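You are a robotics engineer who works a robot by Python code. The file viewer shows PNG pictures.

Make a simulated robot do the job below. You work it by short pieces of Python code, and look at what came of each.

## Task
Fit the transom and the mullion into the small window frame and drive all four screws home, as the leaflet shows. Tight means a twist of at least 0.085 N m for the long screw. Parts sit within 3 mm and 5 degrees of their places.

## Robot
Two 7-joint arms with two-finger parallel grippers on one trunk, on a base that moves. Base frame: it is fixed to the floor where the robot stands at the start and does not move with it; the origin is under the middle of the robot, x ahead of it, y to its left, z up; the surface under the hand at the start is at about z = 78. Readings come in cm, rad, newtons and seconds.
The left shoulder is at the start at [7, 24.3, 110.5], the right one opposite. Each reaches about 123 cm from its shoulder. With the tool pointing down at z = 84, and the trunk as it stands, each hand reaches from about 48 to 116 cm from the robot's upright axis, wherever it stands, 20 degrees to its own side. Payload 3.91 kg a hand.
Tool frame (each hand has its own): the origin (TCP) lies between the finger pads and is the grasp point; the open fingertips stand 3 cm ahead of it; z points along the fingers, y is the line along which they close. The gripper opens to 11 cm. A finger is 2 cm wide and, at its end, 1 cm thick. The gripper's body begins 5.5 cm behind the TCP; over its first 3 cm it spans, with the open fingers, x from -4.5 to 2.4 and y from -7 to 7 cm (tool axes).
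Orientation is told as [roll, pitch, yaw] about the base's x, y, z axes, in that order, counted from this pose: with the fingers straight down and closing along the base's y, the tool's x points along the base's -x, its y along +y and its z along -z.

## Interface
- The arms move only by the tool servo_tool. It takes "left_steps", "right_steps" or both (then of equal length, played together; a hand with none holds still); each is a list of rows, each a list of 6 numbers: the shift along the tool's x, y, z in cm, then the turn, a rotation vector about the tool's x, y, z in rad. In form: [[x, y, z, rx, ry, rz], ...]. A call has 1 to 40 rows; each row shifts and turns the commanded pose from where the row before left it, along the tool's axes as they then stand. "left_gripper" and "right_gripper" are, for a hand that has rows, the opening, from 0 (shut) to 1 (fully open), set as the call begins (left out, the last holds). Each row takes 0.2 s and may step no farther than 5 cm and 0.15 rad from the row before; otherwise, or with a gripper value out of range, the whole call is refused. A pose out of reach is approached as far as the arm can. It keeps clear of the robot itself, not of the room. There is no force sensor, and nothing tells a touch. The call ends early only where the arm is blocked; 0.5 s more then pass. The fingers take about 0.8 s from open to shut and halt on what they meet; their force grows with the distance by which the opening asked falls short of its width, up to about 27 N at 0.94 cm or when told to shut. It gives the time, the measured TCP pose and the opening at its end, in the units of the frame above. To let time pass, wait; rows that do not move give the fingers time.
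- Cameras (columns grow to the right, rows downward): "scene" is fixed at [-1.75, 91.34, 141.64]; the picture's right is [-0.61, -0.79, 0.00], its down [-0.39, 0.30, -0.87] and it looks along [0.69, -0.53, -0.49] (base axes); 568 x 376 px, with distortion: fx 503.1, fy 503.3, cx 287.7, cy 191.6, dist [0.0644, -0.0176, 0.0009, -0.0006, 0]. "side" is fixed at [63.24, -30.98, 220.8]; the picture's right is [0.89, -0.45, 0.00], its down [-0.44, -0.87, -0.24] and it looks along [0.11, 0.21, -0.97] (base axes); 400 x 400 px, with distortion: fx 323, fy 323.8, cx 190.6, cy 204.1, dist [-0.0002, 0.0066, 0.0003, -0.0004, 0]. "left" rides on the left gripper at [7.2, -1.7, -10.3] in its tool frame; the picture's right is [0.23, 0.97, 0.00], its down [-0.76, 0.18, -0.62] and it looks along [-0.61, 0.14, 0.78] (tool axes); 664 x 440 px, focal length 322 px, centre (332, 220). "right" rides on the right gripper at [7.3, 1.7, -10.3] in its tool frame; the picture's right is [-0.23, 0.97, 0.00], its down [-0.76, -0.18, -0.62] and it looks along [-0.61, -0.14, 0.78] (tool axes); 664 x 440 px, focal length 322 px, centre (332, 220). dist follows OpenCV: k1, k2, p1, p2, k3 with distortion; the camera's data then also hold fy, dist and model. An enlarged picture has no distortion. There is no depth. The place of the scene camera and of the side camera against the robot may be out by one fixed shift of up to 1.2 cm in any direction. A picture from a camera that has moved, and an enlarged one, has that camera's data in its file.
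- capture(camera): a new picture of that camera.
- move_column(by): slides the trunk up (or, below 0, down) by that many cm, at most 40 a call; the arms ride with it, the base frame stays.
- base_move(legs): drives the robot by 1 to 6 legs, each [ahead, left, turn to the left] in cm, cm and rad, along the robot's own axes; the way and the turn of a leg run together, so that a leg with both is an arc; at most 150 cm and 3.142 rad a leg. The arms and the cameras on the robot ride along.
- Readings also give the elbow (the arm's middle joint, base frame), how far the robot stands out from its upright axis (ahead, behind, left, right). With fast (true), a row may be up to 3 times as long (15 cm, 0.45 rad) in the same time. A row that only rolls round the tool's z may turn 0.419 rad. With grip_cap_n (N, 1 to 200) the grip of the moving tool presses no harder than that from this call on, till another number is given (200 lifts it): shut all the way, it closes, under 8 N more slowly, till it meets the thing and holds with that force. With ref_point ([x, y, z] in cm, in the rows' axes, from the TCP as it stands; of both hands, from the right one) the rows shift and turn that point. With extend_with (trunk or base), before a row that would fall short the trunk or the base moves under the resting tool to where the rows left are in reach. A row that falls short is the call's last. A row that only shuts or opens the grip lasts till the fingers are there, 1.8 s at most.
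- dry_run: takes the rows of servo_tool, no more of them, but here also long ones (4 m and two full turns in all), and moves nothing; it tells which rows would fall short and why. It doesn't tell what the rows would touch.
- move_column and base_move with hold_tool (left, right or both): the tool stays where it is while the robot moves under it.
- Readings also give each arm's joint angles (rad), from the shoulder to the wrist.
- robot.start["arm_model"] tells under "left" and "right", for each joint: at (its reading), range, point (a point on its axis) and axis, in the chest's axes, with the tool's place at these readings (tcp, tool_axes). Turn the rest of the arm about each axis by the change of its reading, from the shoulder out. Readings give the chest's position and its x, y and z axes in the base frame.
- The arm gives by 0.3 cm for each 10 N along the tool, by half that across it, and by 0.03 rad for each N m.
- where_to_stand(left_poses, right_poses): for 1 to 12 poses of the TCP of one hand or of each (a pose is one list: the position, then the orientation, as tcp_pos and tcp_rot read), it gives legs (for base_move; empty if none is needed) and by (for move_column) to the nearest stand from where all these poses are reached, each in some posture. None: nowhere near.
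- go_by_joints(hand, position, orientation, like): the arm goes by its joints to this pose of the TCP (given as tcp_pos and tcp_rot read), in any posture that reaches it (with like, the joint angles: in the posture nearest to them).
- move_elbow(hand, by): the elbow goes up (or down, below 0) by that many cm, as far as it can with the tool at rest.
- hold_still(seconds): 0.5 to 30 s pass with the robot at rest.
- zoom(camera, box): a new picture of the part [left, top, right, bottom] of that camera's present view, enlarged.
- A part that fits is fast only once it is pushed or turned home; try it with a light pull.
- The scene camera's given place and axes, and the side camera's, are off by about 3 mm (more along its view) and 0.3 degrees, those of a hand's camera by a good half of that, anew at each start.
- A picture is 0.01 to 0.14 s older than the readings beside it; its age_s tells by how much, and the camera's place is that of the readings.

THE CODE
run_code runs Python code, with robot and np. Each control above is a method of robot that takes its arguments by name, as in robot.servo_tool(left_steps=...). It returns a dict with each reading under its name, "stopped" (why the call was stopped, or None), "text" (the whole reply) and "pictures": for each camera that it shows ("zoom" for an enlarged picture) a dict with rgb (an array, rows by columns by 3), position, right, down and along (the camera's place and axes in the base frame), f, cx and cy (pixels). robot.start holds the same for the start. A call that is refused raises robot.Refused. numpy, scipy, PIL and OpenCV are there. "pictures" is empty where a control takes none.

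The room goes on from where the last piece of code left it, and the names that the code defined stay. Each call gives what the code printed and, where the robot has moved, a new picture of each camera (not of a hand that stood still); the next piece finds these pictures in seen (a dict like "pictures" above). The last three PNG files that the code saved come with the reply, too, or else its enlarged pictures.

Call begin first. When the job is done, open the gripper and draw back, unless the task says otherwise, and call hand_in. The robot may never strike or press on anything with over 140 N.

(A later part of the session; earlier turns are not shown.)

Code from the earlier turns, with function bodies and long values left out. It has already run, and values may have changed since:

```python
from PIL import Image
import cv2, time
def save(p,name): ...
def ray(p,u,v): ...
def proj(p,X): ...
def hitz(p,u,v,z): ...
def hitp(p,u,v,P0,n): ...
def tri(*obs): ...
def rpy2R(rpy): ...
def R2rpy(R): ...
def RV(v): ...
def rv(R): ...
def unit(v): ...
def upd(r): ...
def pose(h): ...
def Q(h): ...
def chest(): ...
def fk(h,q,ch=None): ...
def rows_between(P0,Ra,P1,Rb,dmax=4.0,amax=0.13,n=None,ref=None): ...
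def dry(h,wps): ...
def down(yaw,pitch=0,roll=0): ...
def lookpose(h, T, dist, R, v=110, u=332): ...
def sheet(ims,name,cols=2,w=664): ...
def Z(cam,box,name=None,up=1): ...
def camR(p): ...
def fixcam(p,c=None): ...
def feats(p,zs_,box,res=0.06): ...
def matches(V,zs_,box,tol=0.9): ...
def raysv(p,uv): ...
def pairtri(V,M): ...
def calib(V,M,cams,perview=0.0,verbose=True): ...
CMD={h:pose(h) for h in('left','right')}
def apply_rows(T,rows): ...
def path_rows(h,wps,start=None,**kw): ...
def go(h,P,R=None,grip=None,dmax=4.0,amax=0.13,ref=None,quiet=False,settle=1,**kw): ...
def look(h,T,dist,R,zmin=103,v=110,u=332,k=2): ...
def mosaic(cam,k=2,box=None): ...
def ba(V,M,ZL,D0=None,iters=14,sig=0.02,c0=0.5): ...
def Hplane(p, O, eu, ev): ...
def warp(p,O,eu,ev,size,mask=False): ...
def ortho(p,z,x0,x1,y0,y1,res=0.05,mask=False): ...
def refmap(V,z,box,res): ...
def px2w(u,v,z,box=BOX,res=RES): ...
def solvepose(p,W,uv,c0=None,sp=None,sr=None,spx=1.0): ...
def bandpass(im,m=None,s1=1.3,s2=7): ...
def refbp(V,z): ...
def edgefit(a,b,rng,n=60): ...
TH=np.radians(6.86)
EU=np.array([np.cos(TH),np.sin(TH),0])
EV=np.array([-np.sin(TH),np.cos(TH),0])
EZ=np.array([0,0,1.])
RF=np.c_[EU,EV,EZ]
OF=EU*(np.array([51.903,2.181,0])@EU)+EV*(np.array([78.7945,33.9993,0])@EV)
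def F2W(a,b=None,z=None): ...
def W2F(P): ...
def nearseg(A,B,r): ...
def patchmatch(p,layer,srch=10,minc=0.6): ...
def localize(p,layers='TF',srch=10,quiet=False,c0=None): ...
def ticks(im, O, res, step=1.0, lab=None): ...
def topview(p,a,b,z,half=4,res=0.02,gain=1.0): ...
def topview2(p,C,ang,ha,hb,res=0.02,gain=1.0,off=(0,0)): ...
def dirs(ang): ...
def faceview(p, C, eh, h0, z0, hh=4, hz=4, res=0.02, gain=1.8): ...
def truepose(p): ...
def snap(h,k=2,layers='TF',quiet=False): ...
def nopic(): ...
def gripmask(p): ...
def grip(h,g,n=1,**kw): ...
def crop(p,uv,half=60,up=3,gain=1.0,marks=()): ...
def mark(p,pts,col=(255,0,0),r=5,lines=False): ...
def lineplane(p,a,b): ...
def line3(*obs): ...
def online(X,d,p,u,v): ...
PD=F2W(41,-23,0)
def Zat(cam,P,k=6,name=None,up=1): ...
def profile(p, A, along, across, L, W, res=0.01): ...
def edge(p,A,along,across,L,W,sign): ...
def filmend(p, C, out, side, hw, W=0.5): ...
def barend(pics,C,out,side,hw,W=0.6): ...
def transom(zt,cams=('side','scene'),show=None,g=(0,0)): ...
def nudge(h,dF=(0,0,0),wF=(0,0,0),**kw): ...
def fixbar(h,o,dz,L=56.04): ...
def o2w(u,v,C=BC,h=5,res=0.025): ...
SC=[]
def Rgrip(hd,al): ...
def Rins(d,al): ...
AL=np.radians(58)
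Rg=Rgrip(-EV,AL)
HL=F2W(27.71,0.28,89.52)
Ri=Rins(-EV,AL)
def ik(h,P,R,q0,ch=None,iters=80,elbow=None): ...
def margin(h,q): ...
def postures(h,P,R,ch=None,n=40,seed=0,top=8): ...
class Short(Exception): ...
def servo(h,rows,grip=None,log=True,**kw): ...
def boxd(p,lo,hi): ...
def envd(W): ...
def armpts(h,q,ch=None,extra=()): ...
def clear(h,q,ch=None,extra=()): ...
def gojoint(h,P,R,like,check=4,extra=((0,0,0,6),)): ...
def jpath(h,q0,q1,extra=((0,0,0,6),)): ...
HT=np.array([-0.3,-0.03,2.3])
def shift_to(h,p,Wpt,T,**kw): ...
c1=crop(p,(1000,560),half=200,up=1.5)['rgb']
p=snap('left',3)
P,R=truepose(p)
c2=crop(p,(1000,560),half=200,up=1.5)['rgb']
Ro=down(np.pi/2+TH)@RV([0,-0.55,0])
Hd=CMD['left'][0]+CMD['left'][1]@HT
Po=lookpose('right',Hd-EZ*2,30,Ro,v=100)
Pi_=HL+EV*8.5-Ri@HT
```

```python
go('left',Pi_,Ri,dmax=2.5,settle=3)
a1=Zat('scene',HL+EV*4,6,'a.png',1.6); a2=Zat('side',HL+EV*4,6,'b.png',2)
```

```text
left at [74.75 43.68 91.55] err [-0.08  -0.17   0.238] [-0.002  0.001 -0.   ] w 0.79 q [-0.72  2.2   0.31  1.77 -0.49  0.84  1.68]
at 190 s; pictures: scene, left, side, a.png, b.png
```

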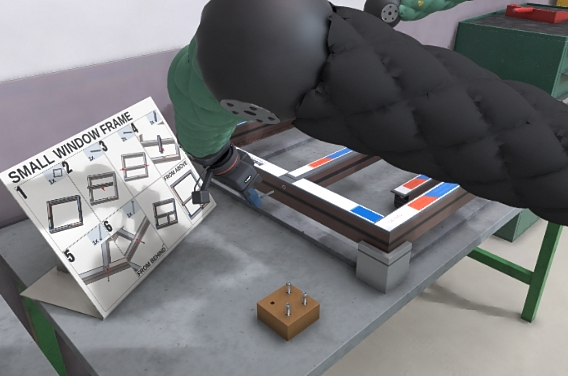

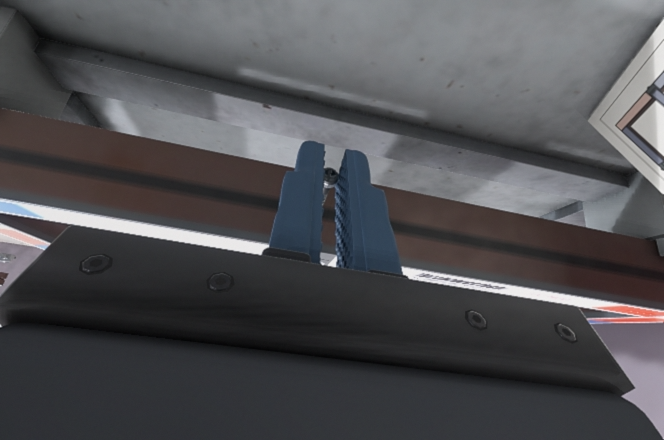

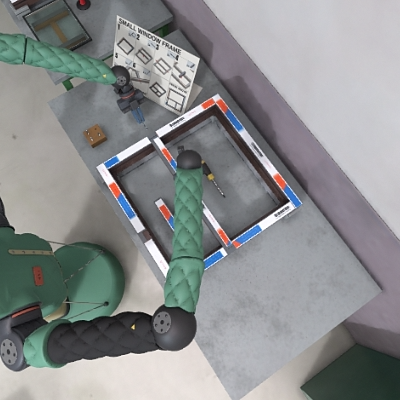

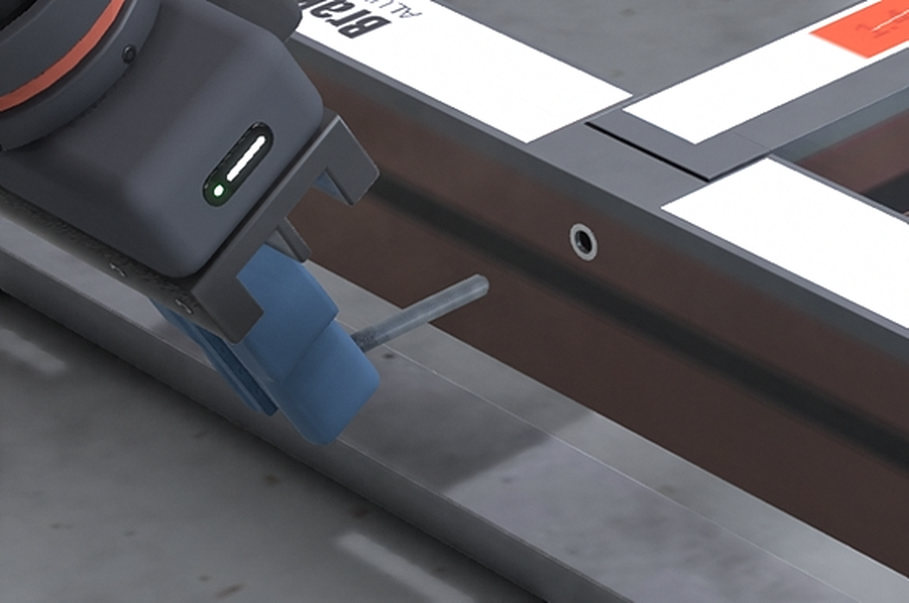

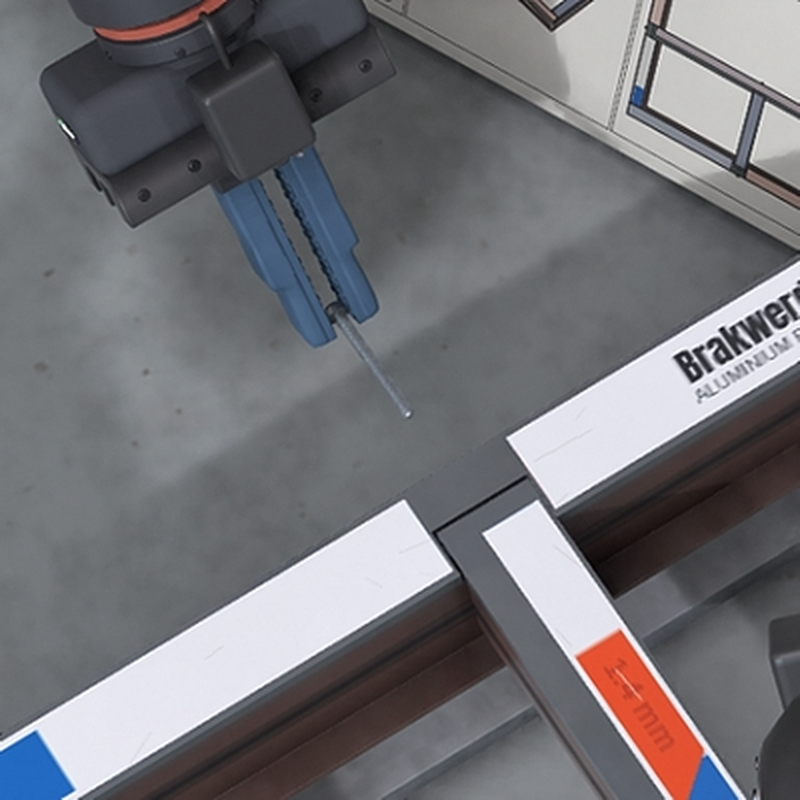

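```python
def axn(p,H,d):
    n=unit(np.cross(d,np.array(H)-p['position'])); k=np.argmax(np.abs(W2F(n+OF))); return n*np.sign(W2F(n+OF)[k])
def axisview(p,H,d,s0=-1,s1=8,hw=1.2,res=0.0125,gain=1.3,txt=True):
    # s: distance out from the hole's mouth, against d; grows to the left
    n=axn(p,H,d); im=warp(p,H-d*s1+n*hw,d*res,-n*res,(int((s1-s0)/res),int(2*hw/res)))
    im=(255*(im/255.)**(1/gain)).astype(np.uint8); im=ticks(im,(s1,hw),res); y=int(round(hw/res))
    for x in range(0,im.shape[1],24): cv2.line(im,(x,y),(x+3,y),(255,0,0),1)
    return im
def fitshaft(p,H,d,s0,s1,r=0.25,W=0.6,slopes=np.arange(-0.15,0.151,0.004),res=0.01):
    n=axn(p,H,d); L=s1-s0; Wt=W+r+0.08*L+0.1
    im=warp(p,H-d*s0-n*Wt,n*res,-d*0.03,(int(2*Wt/res)+1,int(L/0.03)+1)).astype(np.float32)
    im=np.log(im+20); sm=cv2.GaussianBlur(im,(0,0),sigmaX=2.0,sigmaY=3); g=np.linalg.norm(np.gradient(sm,axis=1),axis=2); g=np.sqrt(g)
    s=np.arange(g.shape[0])*0.03-L/2; cs=np.arange(-W,W,0.005); best=(-1,0,0); yy=np.broadcast_to(np.arange(len(s),dtype=np.float32)[:,None],(len(s),len(cs))).copy()
    for k in slopes:
        x=((cs[None]+k*s[:,None]+Wt)/res).astype(np.float32)
        a=cv2.remap(g,x-np.float32(r/res),yy,cv2.INTER_LINEAR).mean(0); b=cv2.remap(g,x+np.float32(r/res),yy,cv2.INTER_LINEAR).mean(0); sc_=a*b
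        i=sc_.argmax()
        if sc_[i]>best[0]: best=(sc_[i],cs[i],k)
    sm_=(s0+s1)/2; A=H-d*(sm_-1)+n*(best[1]-best[2]); B=H-d*(sm_+1)+n*(best[1]+best[2])
    return (p,proj(p,A),proj(p,B)),best
def shaft3(pics,H,d,rngs,r=0.25,**kw):
    if not isinstance(rngs,list): rngs=[rngs]*len(pics)
    o=[fitshaft(p,H,d,*g,r=r,**kw) for p,g in zip(pics,rngs)]; X,e=line3(*[a[0] for a in o]); e=e*np.sign(e@d)
    print(' fits',[np.round(a[1],3).tolist() for a in o])
    return X+e*((H-X)@d)/(e@d),e
def vF(v): return np.array(v)@RF
d=-EV
X,e=shaft3([a1,a2],HL,d,(3.5,7)); print('axis at s=3',vF(X-e*3-(HL-d*3)),'dir',vF(e))
sheet([axisview(a,HL,d,-1,9.5) for a in(a1,a2)],'a.png',cols=1,w=840)
```

```text
fits [[0.085, 0.07, -0.014], [0.014, -0.025, -0.038]]
axis at s=3 [ 0.045 -0.003  0.093] dir [ 0.041 -0.999 -0.014]
at 190 s; pictures: a.png
```

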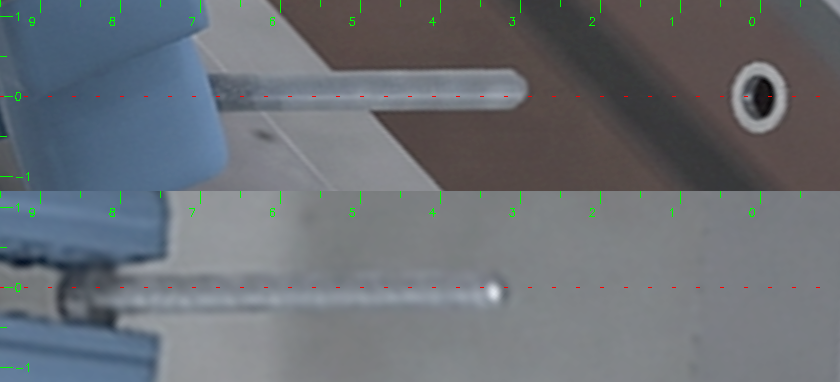

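```python
def pivot(h,Pw,dP=(0,0,0),w=(0,0,0),**kw):
    P,R=CMD[h]; Q_=RV(w); return go(h,np.array(Pw)+np.array(dP)+Q_@(P-Pw),Q_@R,ref=R.T@(np.array(Pw)-P),**kw)
tipw=X-e*3.05
pivot('left',tipw,(HL-d*1.2)-tipw,np.cross(e,d)*0.8,dmax=0.5,settle=3)
a1=Zat('scene',HL+EV*3,6); a2=Zat('side',HL+EV*3,6)
X,e=shaft3([a1,a2],HL,d,[(1.5,4.7),(1.5,5.7)]); print('axis at s=1.2',vF(X-e*1.2-(HL-d*1.2)),'dir',vF(e))
sheet([axisview(a,HL,d,-1,7.5) for a in(a1,a2)],'a.png',cols=1,w=680)
```

```text
left at [75.2  41.89 91.12] err [-0.031 -0.162 -0.021] [ 0.     0.003 -0.002] w 0.79 q [-0.74  2.22  0.34  1.77 -0.47  0.84  1.66]
 fits [[0.164, -0.045, -0.002], [0.014, 0.055, 0.05]]
axis at s=1.2 [-0.065 -0.003 -0.002] dir [-0.056 -0.997  0.045]
at 191 s; pictures: scene, left, side, a.png
```

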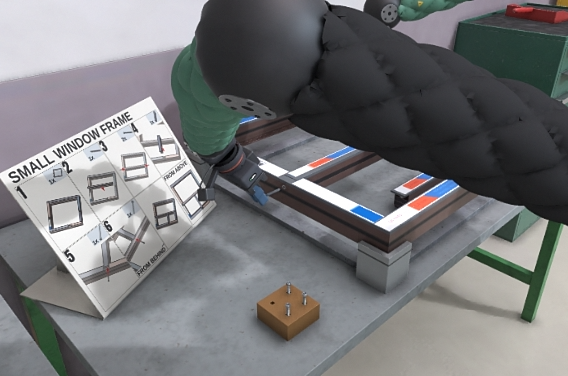

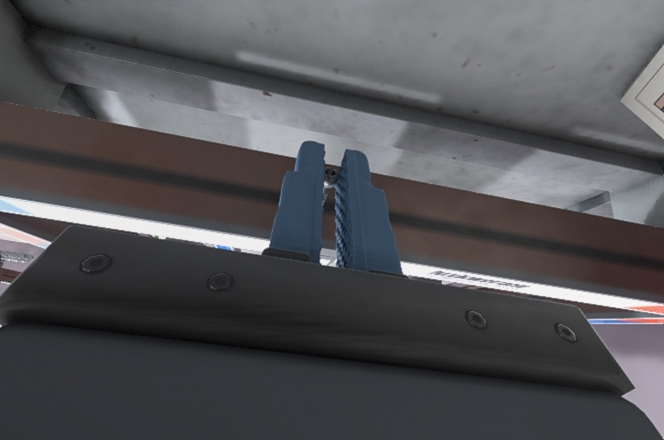

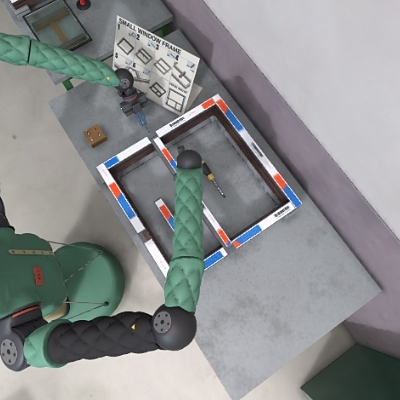

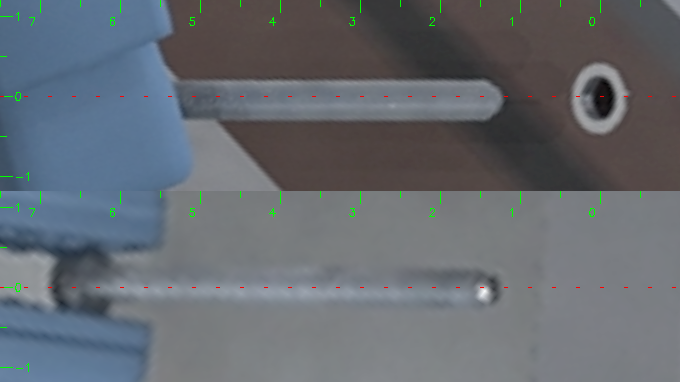

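```python
nudge('left',(0.02,-0.9,0.04),dmax=0.3,settle=2)
ims=[axisview(Zat(c,HL+EV*3,6),HL,d,-1,7.5) for c in('scene',)]
nudge('left',(0,-1.8,0),dmax=0.15,settle=2)
ims+=[axisview(Zat(c,HL+EV*3,6),HL,d,-1,7.5) for c in('scene','side')]
sheet(ims,'a.png',cols=1,w=680)
```

```text
left at [75.29 41.12 91.12] err [-0.069 -0.041 -0.061] [ 0.     0.003 -0.002] w 0.79 q [-0.75  2.22  0.35  1.77 -0.48  0.83  1.68]
left at [75.52 39.37 91.26] err [-0.054 -0.004  0.079] [ 0.     0.003 -0.002] w 0.79 q [-0.76  2.25  0.36  1.78 -0.47  0.81  1.7 ]
at 196 s; pictures: scene, left, side, a.png
```

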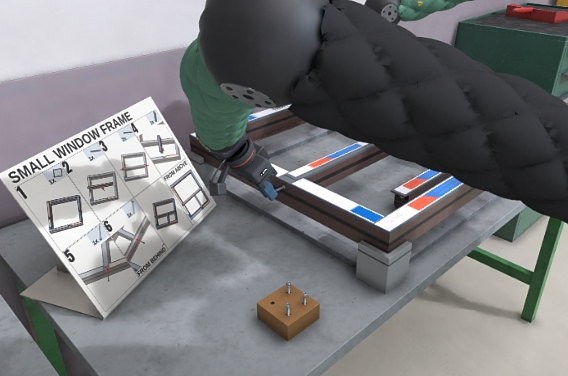

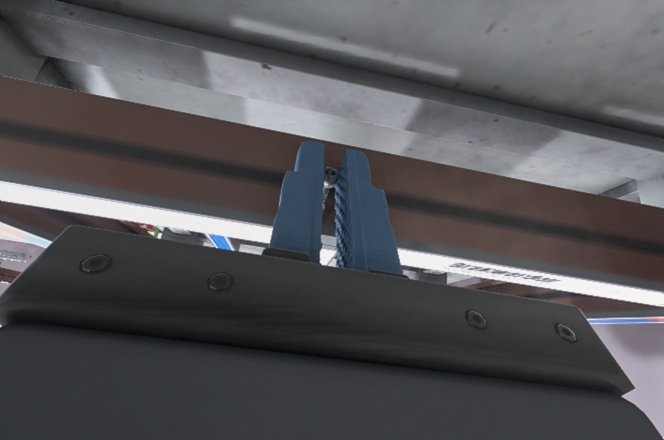

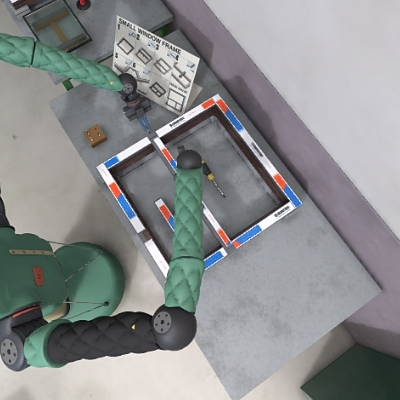

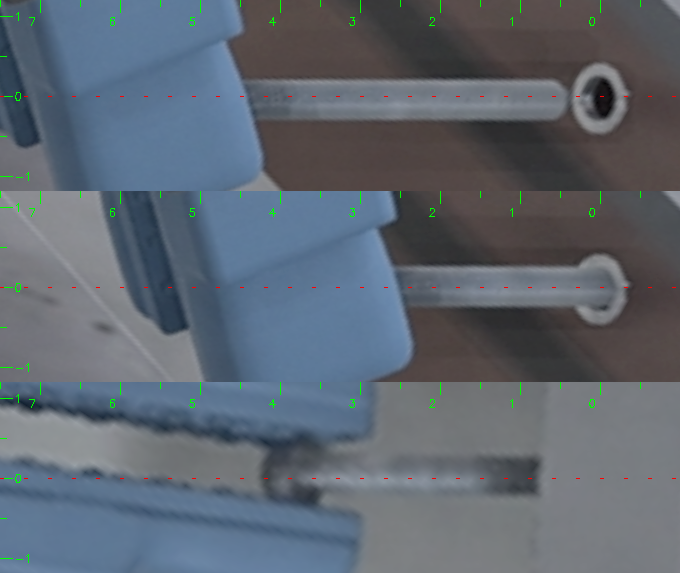

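```python
def ownzoom(h): return Z(h,[277,140,387,213])['rgb']
nudge('left',(0,-1.9,0),dmax=0.2,settle=2)
ims=[axisview(Zat(c,HL+EV*3,6),HL,d,-1,5) for c in('scene','side')]; o1=ownzoom('left')
nudge('left',(0,-0.7,0),dmax=0.1,settle=2)
ims+=[axisview(Zat(c,HL+EV*3,6),HL,d,-1,5) for c in('scene','side')]; o2=ownzoom('left')
sheet(ims+[o1,o2],'a.png',cols=2,w=480)
```

```text
left at [75.89 37.47 91.29] err [ 0.089 -0.018  0.109] [ 0.     0.003 -0.002] w 0.79 q [-0.77  2.27  0.37  1.79 -0.46  0.78  1.71]
left at [75.75 36.88 91.36] err [-0.134  0.087  0.179] [ 0.     0.003 -0.002] w 0.79 q [-0.77  2.28  0.38  1.8  -0.45  0.78  1.71]
at 200 s; pictures: scene, left, side, a.png
```

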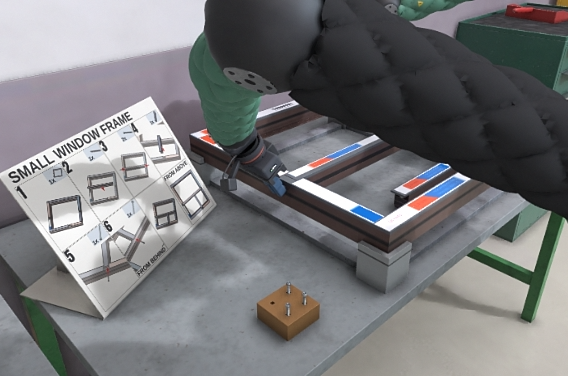

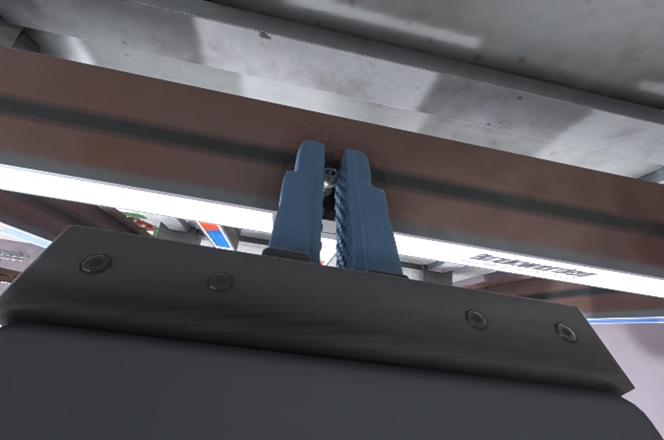

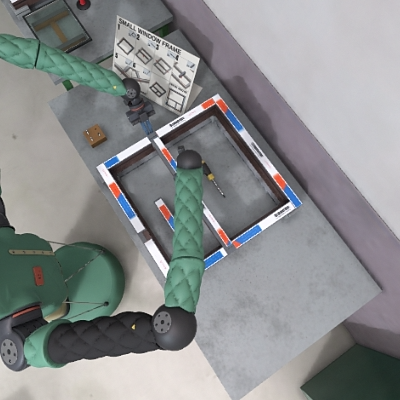

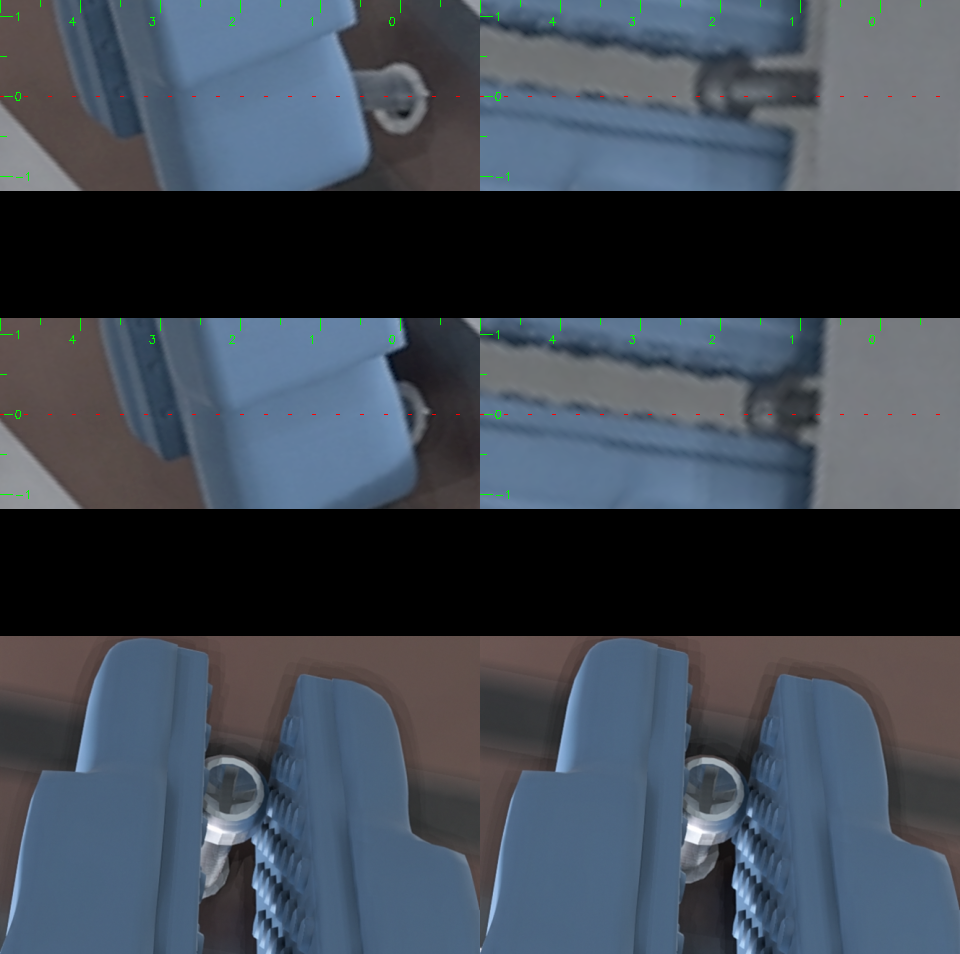

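```python
nudge('left',(0,-0.1,-0.08),dmax=0.1,settle=2)
grip('left',0.2);grip('left',0.2,2)
nudge('left',(0,3,1),dmax=1); nudge('left',(0,3,3),dmax=2,settle=2)
ims=[axisview(Zat(c,HL+EV*3,6),HL,d,-1,3,res=0.008) for c in('scene','side')]
pz=Zat('left',HL+EV*1,6)
sheet(ims+[pz['rgb']],'a.png',cols=2,w=500)
```

```text
left at [75.84 36.71 91.28] err [-0.056  0.016  0.179] [ 0.     0.003 -0.002] w 0.79 q [-0.77  2.28  0.38  1.8  -0.45  0.78  1.71]
left grip 2.21
left grip 2.21
left at [75.6  39.84 92.22] err [0.062 0.168 0.119] [0.    0.003 0.003] w 2.21 q [-0.74  2.25  0.35  1.78 -0.46  0.82  1.69]
left at [75.26 42.67 95.09] err [ 0.081  0.019 -0.011] [0.    0.003 0.001] w 2.21 q [-0.68  2.21  0.34  1.76 -0.48  0.9   1.69]
at 205 s; pictures: scene, left, side, a.png
```

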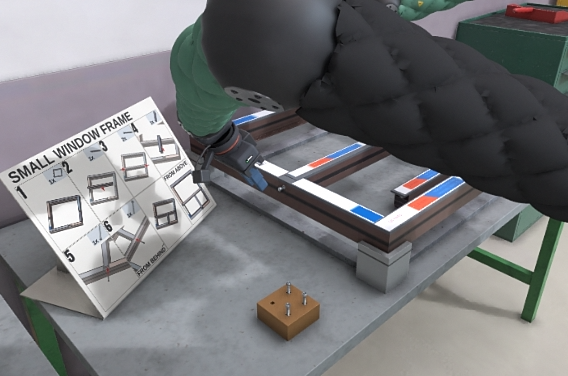

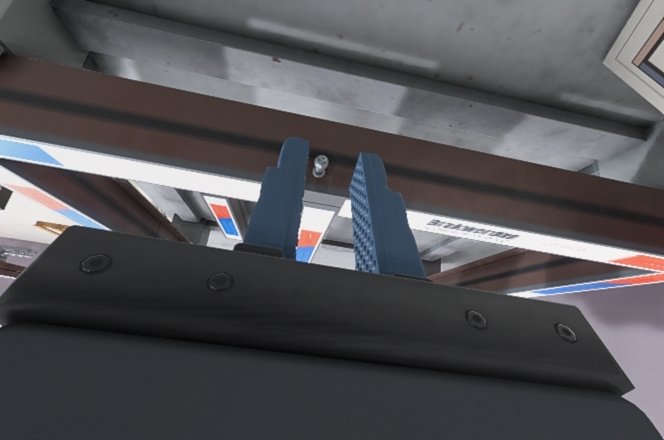

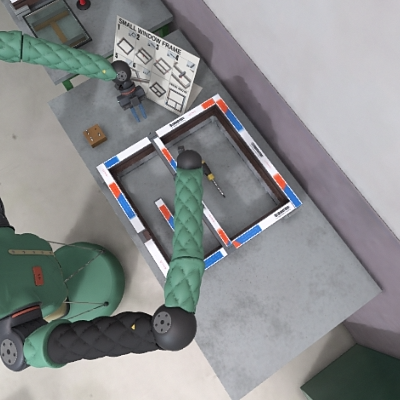

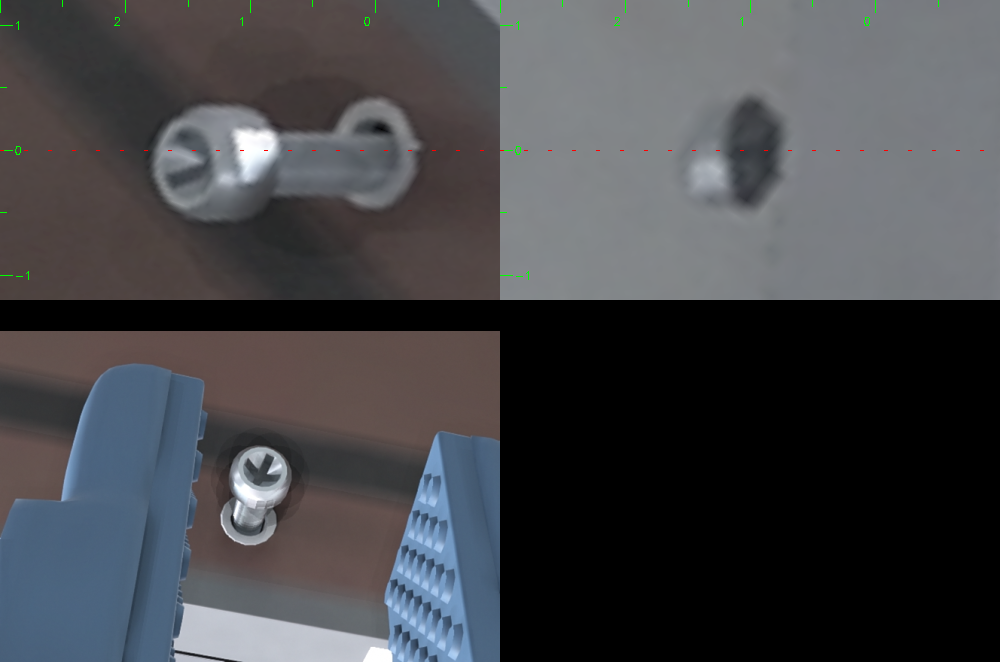

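```python
pr=snap('right',3)
Image.fromarray(topview2(pr,F2W(41,-18.7,79.2),TH-np.pi/2,11.5,3,res=0.025,off=(10,0))).save('a.png')
go('right',[75,-35,108],down(-0.9))
nudge('left',(0,0,12),dmax=3)
Rd=down(TH-np.pi/2)
wps=[([78,35,107],Rd),([PD[0],PD[1],102],Rd),([PD[0],PD[1],81.4],Rd),([PD[0],PD[1],104],Rd),(F2W(27.7,18,104),Rd),(F2W(27.7,18,91.6),Rd)]
print(dry('left',wps))
def swing(h,P,R,Hh,d,angs,q0):
    q=q0
    for a in angs:
        Q_=RV(d*a); q1=ik(h,Hh+Q_@(P-Hh),Q_@R,q)
        if q1 is None: print(a,'none'); continue
        q=q1; print('%.2f'%a,q.round(2),fk(h,q)[2][3].round(0),{k:round(float(v),1) for k,v in clear(h,q).items()})
swing('left',F2W(27.7,18,91.6),Rd,HL,-EV,[0,.4,.85,.4,0,-.4,-.85],Q('left'))
```

```text
loc right [71, 2] inl 50 med px 0.45 d [-0.    0.06  0.09 -0.08 -0.01 -0.03] sd [0.027 0.029 0.017]
 true-cmd [ 0.126 -0.097 -0.036] [-0.46  0.1  -0.34]
right at [ 75.06 -35.05 108.05] err [ 0.06 -0.05  0.05] [-0.007 -0.001 -0.001] w 6.8 q [ 2.22  0.96 -2.09  1.82 -1.23  1.51 -1.48]
left at [ 75.19  42.75 107.25] err [0.011 0.099 0.149] [ 0.     0.003 -0.001] w 2.21 q [-0.53  2.23  0.34  1.72 -0.44  1.06  1.75]
left hand would fall short: row 2, 3, 4, 5 (row 2: joint 1, 2 at its end (1 is at the shoulder); short by 6.9 cm and 0.0 rad; another posture of the arm reaches the last pose; with extend_with the robot looks for a place from which the rows are in reach)
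0.00 [-0.65  2.46  0.08  1.75 -0.82  0.84  1.92] [ 35.  58. 142.] {'table': 19.0, 'frame': 14.8, 'jig': 21.9, 'leaf': 14.8, 'wall': 42.3, 'arm': 57.4}
0.40 [-0.55  2.57 -0.12  1.95 -1.14  0.29  2.25] [ 34.  54. 147.] {'table': 16.0, 'frame': 13.7, 'jig': 18.7, 'leaf': 18.6, 'wall': 46.1, 'arm': 56.3}
0.85 none
0.40 [-0.55  2.57 -0.12  1.95 -1.14  0.29  2.25] [ 34.  54. 147.] {'table': 16.0, 'frame': 13.7, 'jig': 18.7, 'leaf': 18.6, 'wall': 46.1, 'arm': 56.3}
0.00 [-0.65  2.41  0.12  1.75 -0.89  0.88  1.97] [ 35.  60. 141.] {'table': 19.0, 'frame': 14.8, 'jig': 21.9, 'leaf': 14.8, 'wall': 42.3, 'arm': 58.0}
-0.40 [-0.82  2.47  0.22  1.53 -0.68  1.31  1.82] [ 41.  57. 137.] {'table': 16.0, 'frame': 13.8, 'jig': 24.7, 'leaf': 11.0, 'wall': 36.1, 'arm': 57.2}
-0.85 [-1.02  2.56  0.24  1.28 -0.52  1.77  1.7 ] [ 48.  53. 131.] {'table': 11.6, 'frame': 13.2, 'jig': 21.2, 'leaf': 5.9, 'wall': 28.5, 'arm': 56.0}
at 209 s; pictures: scene, right, left, side, a.png
```

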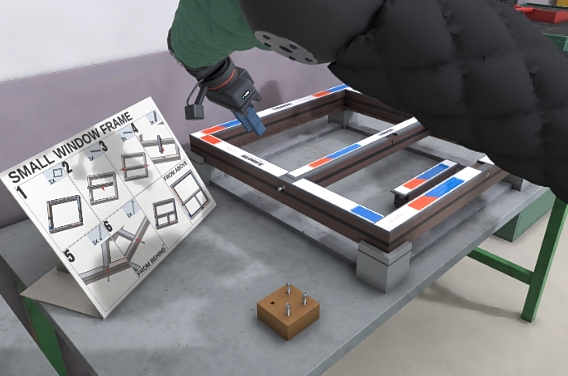

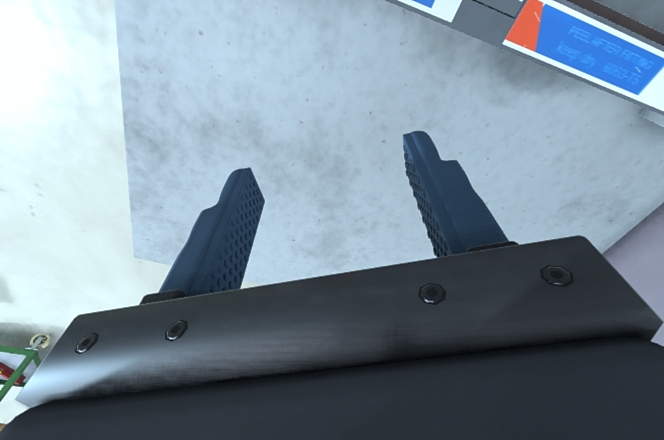

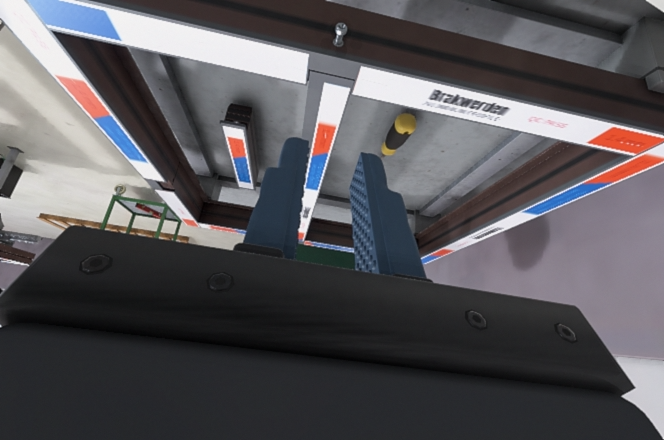

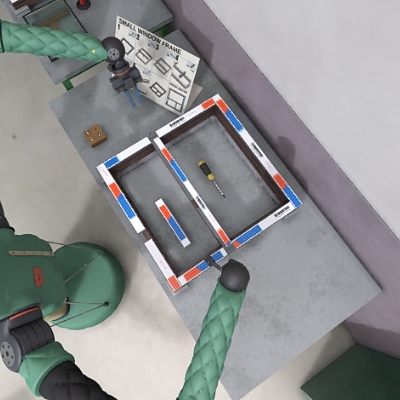

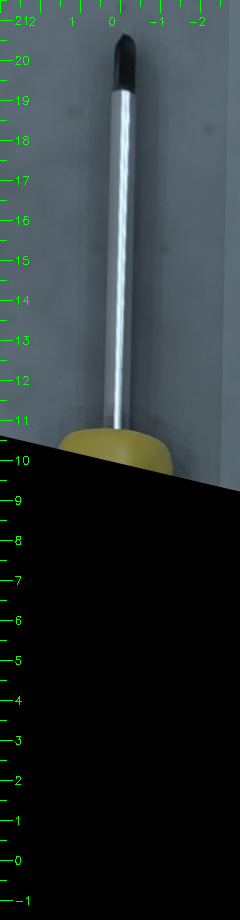

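```python
HR=F2W(27.71,-61.71,89.52); HN=F2W(-0.29,-36.71,89.52); HB=F2W(29.76,-36.73,89.52)
HOLES={'L':(HL,-EV),'R':(HR,EV),'N':(HN,EU),'B':(HB,-EU)}
def Rdrv(d,sgn=1): 
    x=-d*sgn; z=-EZ; return np.c_[x,np.cross(z,x),z]
def chest_at(dx=0,dy=0,dz=0,yaw=0):
    c,C=chest(); return c+[dx,dy,dz],RV([0,0,yaw])@C
def swingscore(h,hole,q0,ch,lo=-0.85,hi=0.85,sgn=1):
    H,d=HOLES[hole]; P=H-d*17.5+EZ*2.1; R=Rdrv(d,sgn); m=9;s6=9;qs=[]
    for seq in(np.linspace(0,hi,5),np.linspace(0,lo,5)):
        q=q0
        for a in seq:
            Q_=RV(d*a); q=ik(h,H+Q_@(P-H),Q_@R,q,ch,iters=30)
            if q is None: return None
            m=min(m,margin(h,q)); s6=min(s6,abs(q[5]))
        qs.append(q)
    return m,s6,np.abs(qs[0]-qs[1]).max()
def search(h,hole,ch,n=24,top=3,sgn=1,**kw):
    H,d=HOLES[hole]; P=H-d*17.5+EZ*2.1; R=Rdrv(d,sgn); out=[]
    for q in postures(h,P,R,ch,n=n,top=0):
        el=fk(h,q,ch)[2][3]
        if el[2]<100: continue
        s=swingscore(h,hole,q,ch,sgn=sgn,**kw)
        if s: out.append((min(s[0],s[1]*0.5),q,s,el))
    out.sort(key=lambda a:-a[0])
    for o in out[:top]: print(' ',h,hole,o[1].round(2),'margin %.2f q6 %.2f travel %.2f'%o[2],o[3].round(0))
    if not out: print(' ',h,hole,'none')
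t0=time.time()
for h,hole,sh_ in[('left','L',(0,0,0)),('left','N',(0,0,0)),('left','B',(0,0,0)),('left','B',(12,0,0)),('left','R',(15,-30,0)),('right','R',(0,0,0)),('right','R',(12,0,0)),('right','N',(0,0,0)),('right','B',(12,0,0)),('right','L',(8,25,0))]:
    print(sh_); search(h,hole,chest_at(*sh_))
print('pick'); postures('left',np.array([PD[0],PD[1],81.4]),Rd,top=5); print(time.time()-t0)
```

```text
(0, 0, 0)
  left L [-0.71  2.24  0.33  1.75 -1.11  1.04  2.1 ] margin 0.00 q6 0.56 travel 1.82 [ 32.  66. 134.]
  left L [ 2.31  1.04 -2.57  1.75 -1.27  1.2   2.17] margin 0.00 q6 0.82 travel 1.66 [ 31.  70. 128.]
(0, 0, 0)
  left N none
(0, 0, 0)
  left B [ 1.96 -0.02 -2.57  0.94 -0.57  1.15  0.64] margin 0.00 q6 0.78 travel 1.06 [ 58.  21. 128.]
(12, 0, 0)
  left B [ 2.03  0.2  -2.32  1.39 -0.94  1.09  0.98] margin 0.00 q6 0.65 travel 1.03 [ 68.  32. 132.]
  left B [ 2.15  0.06 -2.57  1.39 -0.63  0.95  0.82] margin 0.00 q6 0.57 travel 1.11 [ 66.  25. 137.]
(15, -30, 0)
  left R [ 1.8   0.22 -1.84  1.69 -1.37  1.33 -0.04] margin 0.27 q6 1.25 travel 1.43 [ 74.   3. 122.]
(0, 0, 0)
  right R [ 2.18  0.75 -2.57  1.5  -1.04  1.11  1.85] margin 0.00 q6 0.51 travel 1.50 [ 42. -60. 131.]
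(12, 0, 0)
  right R [ 2.31  0.96 -2.57  1.82 -1.25  1.15  2.04] margin 0.00 q6 0.68 travel 1.54 [ 45. -68. 130.]
(0, 0, 0)
  right N none
(12, 0, 0)
  right B [ 1.97  0.26 -2.21  1.4  -1.06  1.16  0.79] margin 0.06 q6 0.91 travel 0.71 [ 69. -35. 129.]
  right B [ 2.15  0.07 -2.57  1.4  -0.64  0.95  0.58] margin 0.00 q6 0.81 travel 0.84 [ 66. -26. 137.]
(8, 25, 0)
  right L [ 1.87  0.   -1.9   1.6  -1.27  1.25 -0.19] margin 0.21 q6 1.07 travel 1.45 [ 67.   4. 125.]
pick
[ 1.21  0.45 -1.15  1.33  1.19 -1.73 -0.67] margin 0.28 elbow [54. 45. 94.]
[ 1.9   0.32 -2.38  1.33  2.12 -1.02 -0.73] margin 0.19 elbow [ 57.  39. 125.]
[ 1.98  0.23 -2.57  1.33 -0.81  0.92  2.31] margin 0.00 elbow [ 57.  34. 129.]
11.980427026748657
at 209 s; pictures: none, as the robot has not moved
```

```python
def swing_rows(T,H,d,a,step=0.14,adv=0.0):
    P,R=T; n=int(np.ceil(abs(a)/step)); rows=[]; Pp,Rp=P,R
    for i in range(1,n+1):
        Q_=RV(d*a*i/n); Pi=H+Q_@(P-H)+d*adv*i/n; Ri=Q_@R
        rows.append([float(x) for x in np.r_[Rp.T@(Pi-Pp),rv(Rp.T@Ri)]]); Pp,Rp=Pi,Ri
    return rows,(Pp,Rp)
T=(F2W(27.7,18,91.6),Rd); rows=path_rows('left',[T],dmax=10,amax=0.3); print(len(rows))
r1,T=swing_rows(T,HL,-EV,0.85); r2,T=swing_rows(T,HL,-EV,-1.7); r3,T=swing_rows(T,HL,-EV,1.7)
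print(robot.dry_run(left_steps=rows+r1+r2+r3)['text'])
for nm,hd in(('+a',EU),('+a+b',unit(EU+EV*0.5)),('+a-b',unit(EU-EV))):
    R=Rgrip(hd,AL); print(nm); postures('right',SC[3]-EZ*0.23-R@HT,R,n=25,top=4)
print('insert R'); R=Rins(EV,AL); postures('right',HR-EV*1-R@HT,R,n=25,top=4);
```

```text
2
every row is in reach
+a
[ 0.93 -0.39 -1.5   1.64 -0.1  -1.91 -1.74] margin 0.02 elbow [46. -1. 81.]
[ 1.25 -0.39 -1.68  1.64 -2.86  1.89  1.73] margin 0.00 elbow [53. -0. 94.]
+a+b
[ 0.99 -0.24 -1.51  1.8   0.07 -1.55 -1.95] margin 0.16 elbow [50. -8. 82.]
[ 0.54 -0.32 -1.24  1.8  -0.26 -1.5  -2.42] margin 0.08 elbow [34. -4. 68.]
[ 1.28 -0.24 -1.69  1.8  -2.86  1.5   1.5 ] margin 0.00 elbow [56. -8. 95.]
+a-b
insert R
[ 1.15  0.87 -0.99  1.55  1.78 -1.54 -1.07] margin 0.46 elbow [ 42. -63.  97.]
[ 0.96  0.74 -0.65  1.55 -1.54  1.74  2.1 ] margin 0.27 elbow [ 42. -59.  89.]
[ 0.95  0.74 -0.64  1.55  1.59 -1.74 -1.04] margin 0.26 elbow [ 43. -59.  89.]
[-0.97  2.48  0.51  1.55 -0.32  0.92  1.51] margin 0.09 elbow [ 45. -56. 133.]
at 209 s; pictures: scene, side
```

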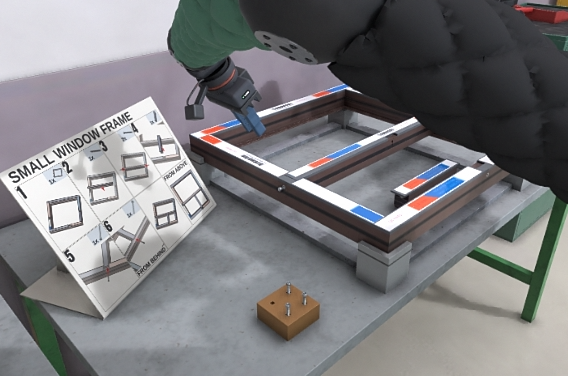

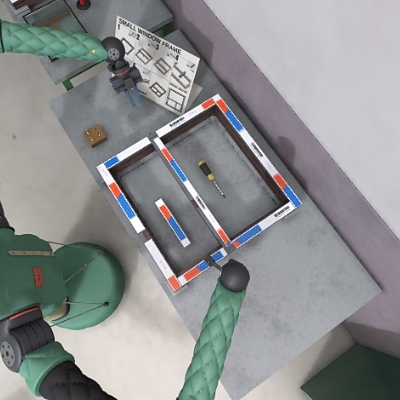

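```python
def fetch_a(i):
    Pg=SC[i]-EZ*0.23-Rg@HT
    go('left',Pg-Rg[:,2]*3+EZ*4,Rg,dmax=3,grip=0.22)
    go('left',Pg-Rg[:,2]*1.6+EZ*0.8,Rg,dmax=1,settle=3)
    p=snap('left',3); P,R=truepose(p); t=R.T@(SC[i]-EZ*0.23-P); print('head in tool',t)
    assert np.linalg.norm(t-[-1.0,0,4.3])<0.5
    shift_to('left',p,SC[i]-EZ*0.23,HT,dmax=0.5,settle=3)
    p=snap('left',3); P,R=truepose(p); t=R.T@(SC[i]-EZ*0.23-P); print('head in tool',t)
    if np.linalg.norm(t-HT)>0.08:
        shift_to('left',p,SC[i]-EZ*0.23,HT,dmax=0.5,settle=3)
        p=snap('left',3); P,R=truepose(p); print('head in tool',R.T@(SC[i]-EZ*0.23-P))
    return crop(mark(p,[SC[i]]),(1000,560),half=200,up=1.5)['rgb']
go('left',[64,46,110],dmax=3)
gojoint('left',[50,57,108],Rg,[0.15,2.25,-0.61,1.96,0.11,1.23,-2.03])
Image.fromarray(fetch_a(2)).save('a.png')
```

```text
left at [ 64.02  46.18 110.19] err [0.02 0.18 0.19] [-0.002  0.001  0.   ] w 2.21 q [-0.18  2.09  0.13  1.92 -0.55  1.13  1.84]
to [ 0.15  2.25 -0.62  1.96  0.11  1.24 -2.03] {'table': 23.7, 'frame': 17.6, 'jig': 21.2, 'leaf': 28.6, 'wall': 53.5, 'arm': 60.9}
left at [ 49.9   56.99 107.93] err [-0.1  -0.01 -0.07] [-0.003  0.001 -0.002] q [ 0.24  2.2  -0.64  1.97  0.04  1.23 -1.96] elbow [2.6, 68.98, 140.66]
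left at [50.13 56.19 90.86] err [ 0.056 -0.182  0.061] [-0.003  0.002 -0.002] w 2.37 q [ 0.1   2.01 -0.69  1.98 -0.08  1.05 -2.08]
left at [50.34 55.24 86.91] err [0.124 0.046 0.052] [-0.002  0.002 -0.001] w 2.37 q [ 0.06  1.95 -0.68  1.98 -0.12  1.   -2.08]
loc left [39, 0] inl 33 med px 0.45 d [ 0.13 -0.02  0.01  0.09  0.12  0.04] sd [0.033 0.031 0.019]
 true-cmd [-0.023 -0.19   0.137] [-0.51  0.39 -0.43]
head in tool [-1.212 -0.103  4.233]
left at [50.52 53.97 84.97] err [ 0.106 -0.075 -0.094] [-0.001  0.005 -0.002] w 2.37 q [ 0.03  1.92 -0.65  1.99 -0.14  0.96 -2.08]
loc left [25, 0] inl 24 med px 0.28 d [ 0.05 -0.07 -0.01  0.14  0.06  0.01] sd [0.034 0.032 0.02 ]
 true-cmd [-0.11  -0.202  0.081] [-0.43  0.29 -0.28]
head in tool [-0.252 -0.114  2.268]
left at [50.5  53.94 85.17] err [ 0.003 -0.116  0.048] [-0.001  0.005 -0.002] w 2.37 q [ 0.03  1.92 -0.65  1.99 -0.14  0.96 -2.07]
loc left [28, 0] inl 26 med px 0.25 d [ 0.1  -0.01  0.04 -0.01  0.11  0.11] sd [0.033 0.032 0.02 ]
 true-cmd [-0.035 -0.187  0.071] [-0.45  0.38 -0.31]
head in tool [-0.288  0.044  2.301]
at 224 s; pictures: scene, left, side, a.png
```

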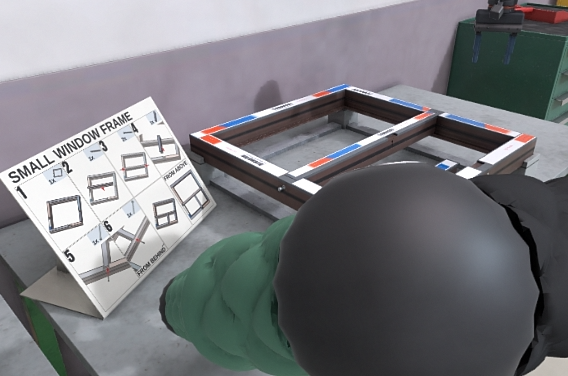

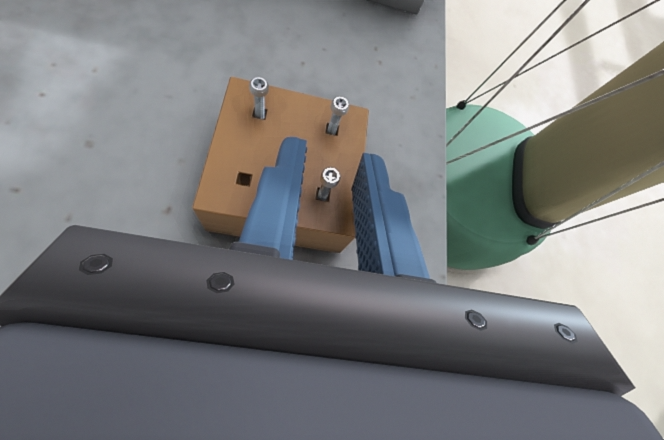

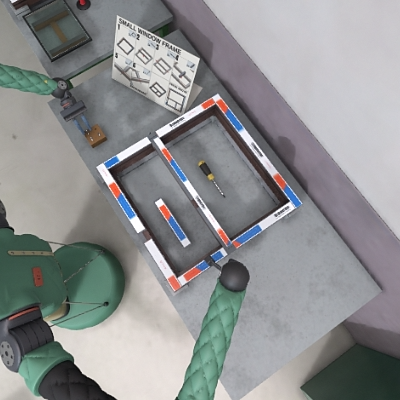

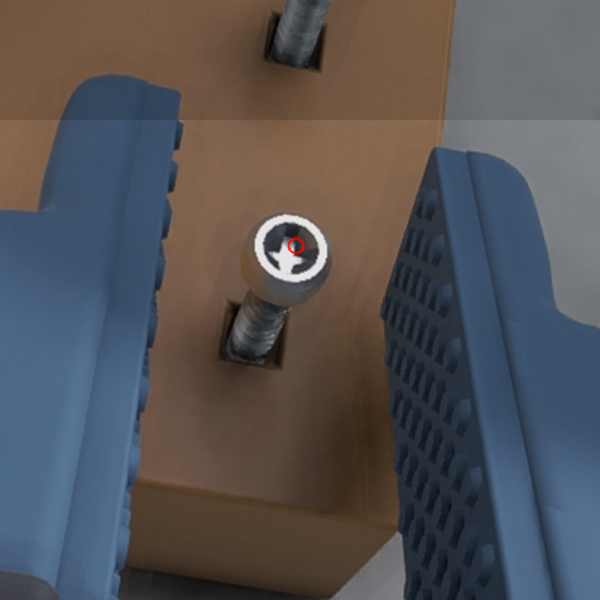

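```python
def fetch_b():
    grip('left',0.1);grip('left',0); grip('left',0,2)
    p=snap('left',3)
    nudge('left',(0,0,4.5),dmax=0.5); nudge('left',(0,0,8),dmax=2); nudge('left',(0,0,11),dmax=3,settle=2)
    Image.fromarray(ownzoom('left')).save('a.png')
fetch_b()
RiR=Rins(EV,AL); PiR=HR-EV*8.5-RiR@HT
for sh_,yaw in(((15,-30,0),0),((12,-40,0),0),((15,-25,0),-0.35),((15,-35,0),-0.3),((15,-35,12),-0.3)):
    print(sh_,yaw); postures('left',PiR,RiR,chest_at(*sh_,yaw=yaw),n=25,top=4)
```

```text
left grip 1.09
left grip 0.78
left grip 0.78
loc left [29, 0] inl 27 med px 0.31 d [ 0.07  0.03  0.08 -0.08  0.08  0.02] sd [0.033 0.032 0.02 ]
 true-cmd [-0.081 -0.155  0.154] [ 0.17  0.11 -0.26]
left at [50.49 54.11 89.5 ] err [-0.007  0.054 -0.122] [ 0.002  0.    -0.003] w 0.78 q [ 0.08  1.98 -0.66  2.01 -0.1   0.99 -2.06]
left at [50.52 54.09 97.63] err [0.023 0.034 0.008] [0.    0.001 0.001] w 0.78 q [ 0.16  2.09 -0.65  2.03 -0.03  1.07 -2.01]
left at [ 50.46  54.   108.58] err [-0.037 -0.056 -0.042] [0.    0.001 0.001] w 0.78 q [ 0.24  2.2  -0.59  2.02  0.04  1.18 -1.92]
(15, -30, 0) 0
[ 1.63  0.2  -1.7   1.64 -1.53  2.01 -0.02] margin 0.00 elbow [ 75.   1. 113.]
(12, -40, 0) 0
[ 2.    0.22 -2.18  1.7   1.86 -1.61  2.96] margin 0.04 elbow [ 68.  -7. 131.]
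[ 1.63  0.36 -1.7   1.7  -1.6   2.01 -0.13] margin 0.00 elbow [ 71.  -0. 113.]
(15, -25, 0) -0.35
[ 1.63  0.54 -1.71  1.79 -1.45  2.01  0.16] margin 0.00 elbow [ 83.   2. 113.]
[ 1.63  0.54 -1.71  1.79  1.69 -2.01 -2.98] margin 0.00 elbow [ 83.   2. 113.]
(15, -35, 0) -0.3
[ 1.64  0.66 -1.72  1.9  -1.5   2.01  0.1 ] margin 0.00 elbow [ 80.   2. 113.]
(15, -35, 12) -0.3
[ 1.39  0.65 -1.63  1.86 -1.71  2.01  0.08] margin 0.00 elbow [ 80.   2. 114.]
at 231 s; pictures: scene, left, side, a.png
```

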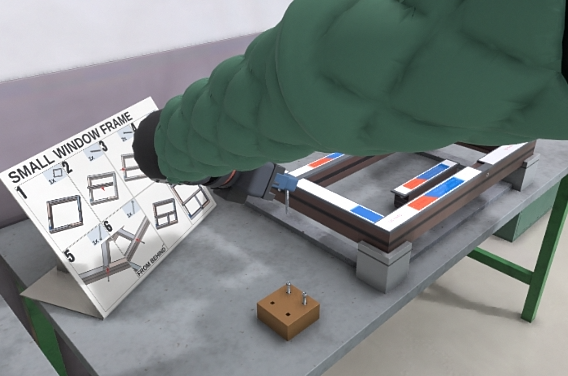

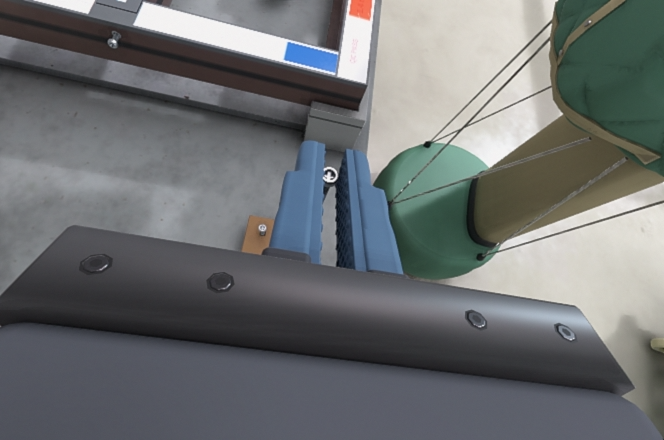

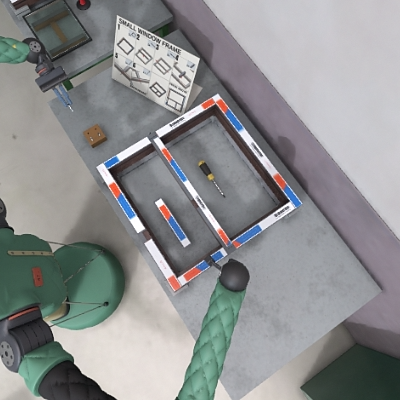

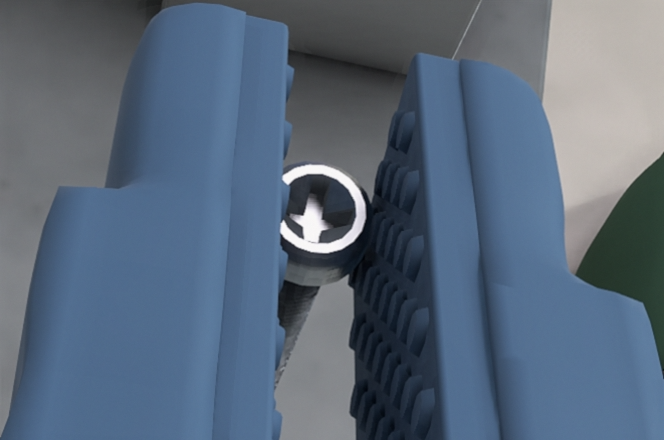

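```python
ch=chest_at(10,-35,0)
q=ik('left',PiR,RiR,[2.0,0.22,-2.18,1.7,-1.28,1.61,-0.18],ch); print(q,fk('left',q,ch)[2][3],margin('left',q))
q2=ik('left',HR-EV*1.3-RiR@HT,RiR,q,ch); print(q2,fk('left',q2,ch)[2][3],margin('left',q2))
go('right',[68,-42,112],down(-0.3))
gojoint('left',[66,12,113],RiR,[2.05,0.5,-2.1,1.8,-1.25,1.6,-0.1])
```

```text
[ 1.967  0.137 -2.152  1.59  -1.252  1.628 -0.2  ] [ 67.357  -6.509 129.489] 0.3794451923406106
[ 1.999  0.252 -2.19   1.699 -1.293  1.602 -0.212] [ 65.965  -0.267 130.67 ] 0.3755239420787442
right at [ 68.11 -41.9  112.11] err [0.11 0.1  0.11] [-0.003 -0.003  0.001] w 6.8 q [ 2.29  1.14 -2.05  1.91 -1.25  1.65 -2.13]
to [ 2.25  0.48 -2.04  1.89 -1.16  1.84 -0.26] {'table': 11.8, 'frame': -0.3, 'jig': 3.8, 'leaf': 25.4, 'wall': 48.8, 'arm': 32.0}
Traceback (most recent call last):
  File "code60", line 6, in <module>
    gojoint('left',[66,12,113],RiR,[2.05,0.5,-2.1,1.8,-1.25,1.6,-0.1])
    ~~~~~~~^^^^^^^^^^^^^^^^^^^^^^^^^^^^^^^^^^^^^^^^^^^^^^^^^^^^^^^^^^^
  File "code44", line 37, in gojoint
    if min(c.values())<check: raise Short('too near')
                              ^^^^^^^^^^^^^^^^^^^^^^^
Short: too near
at 233 s; pictures: scene, right, side
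```

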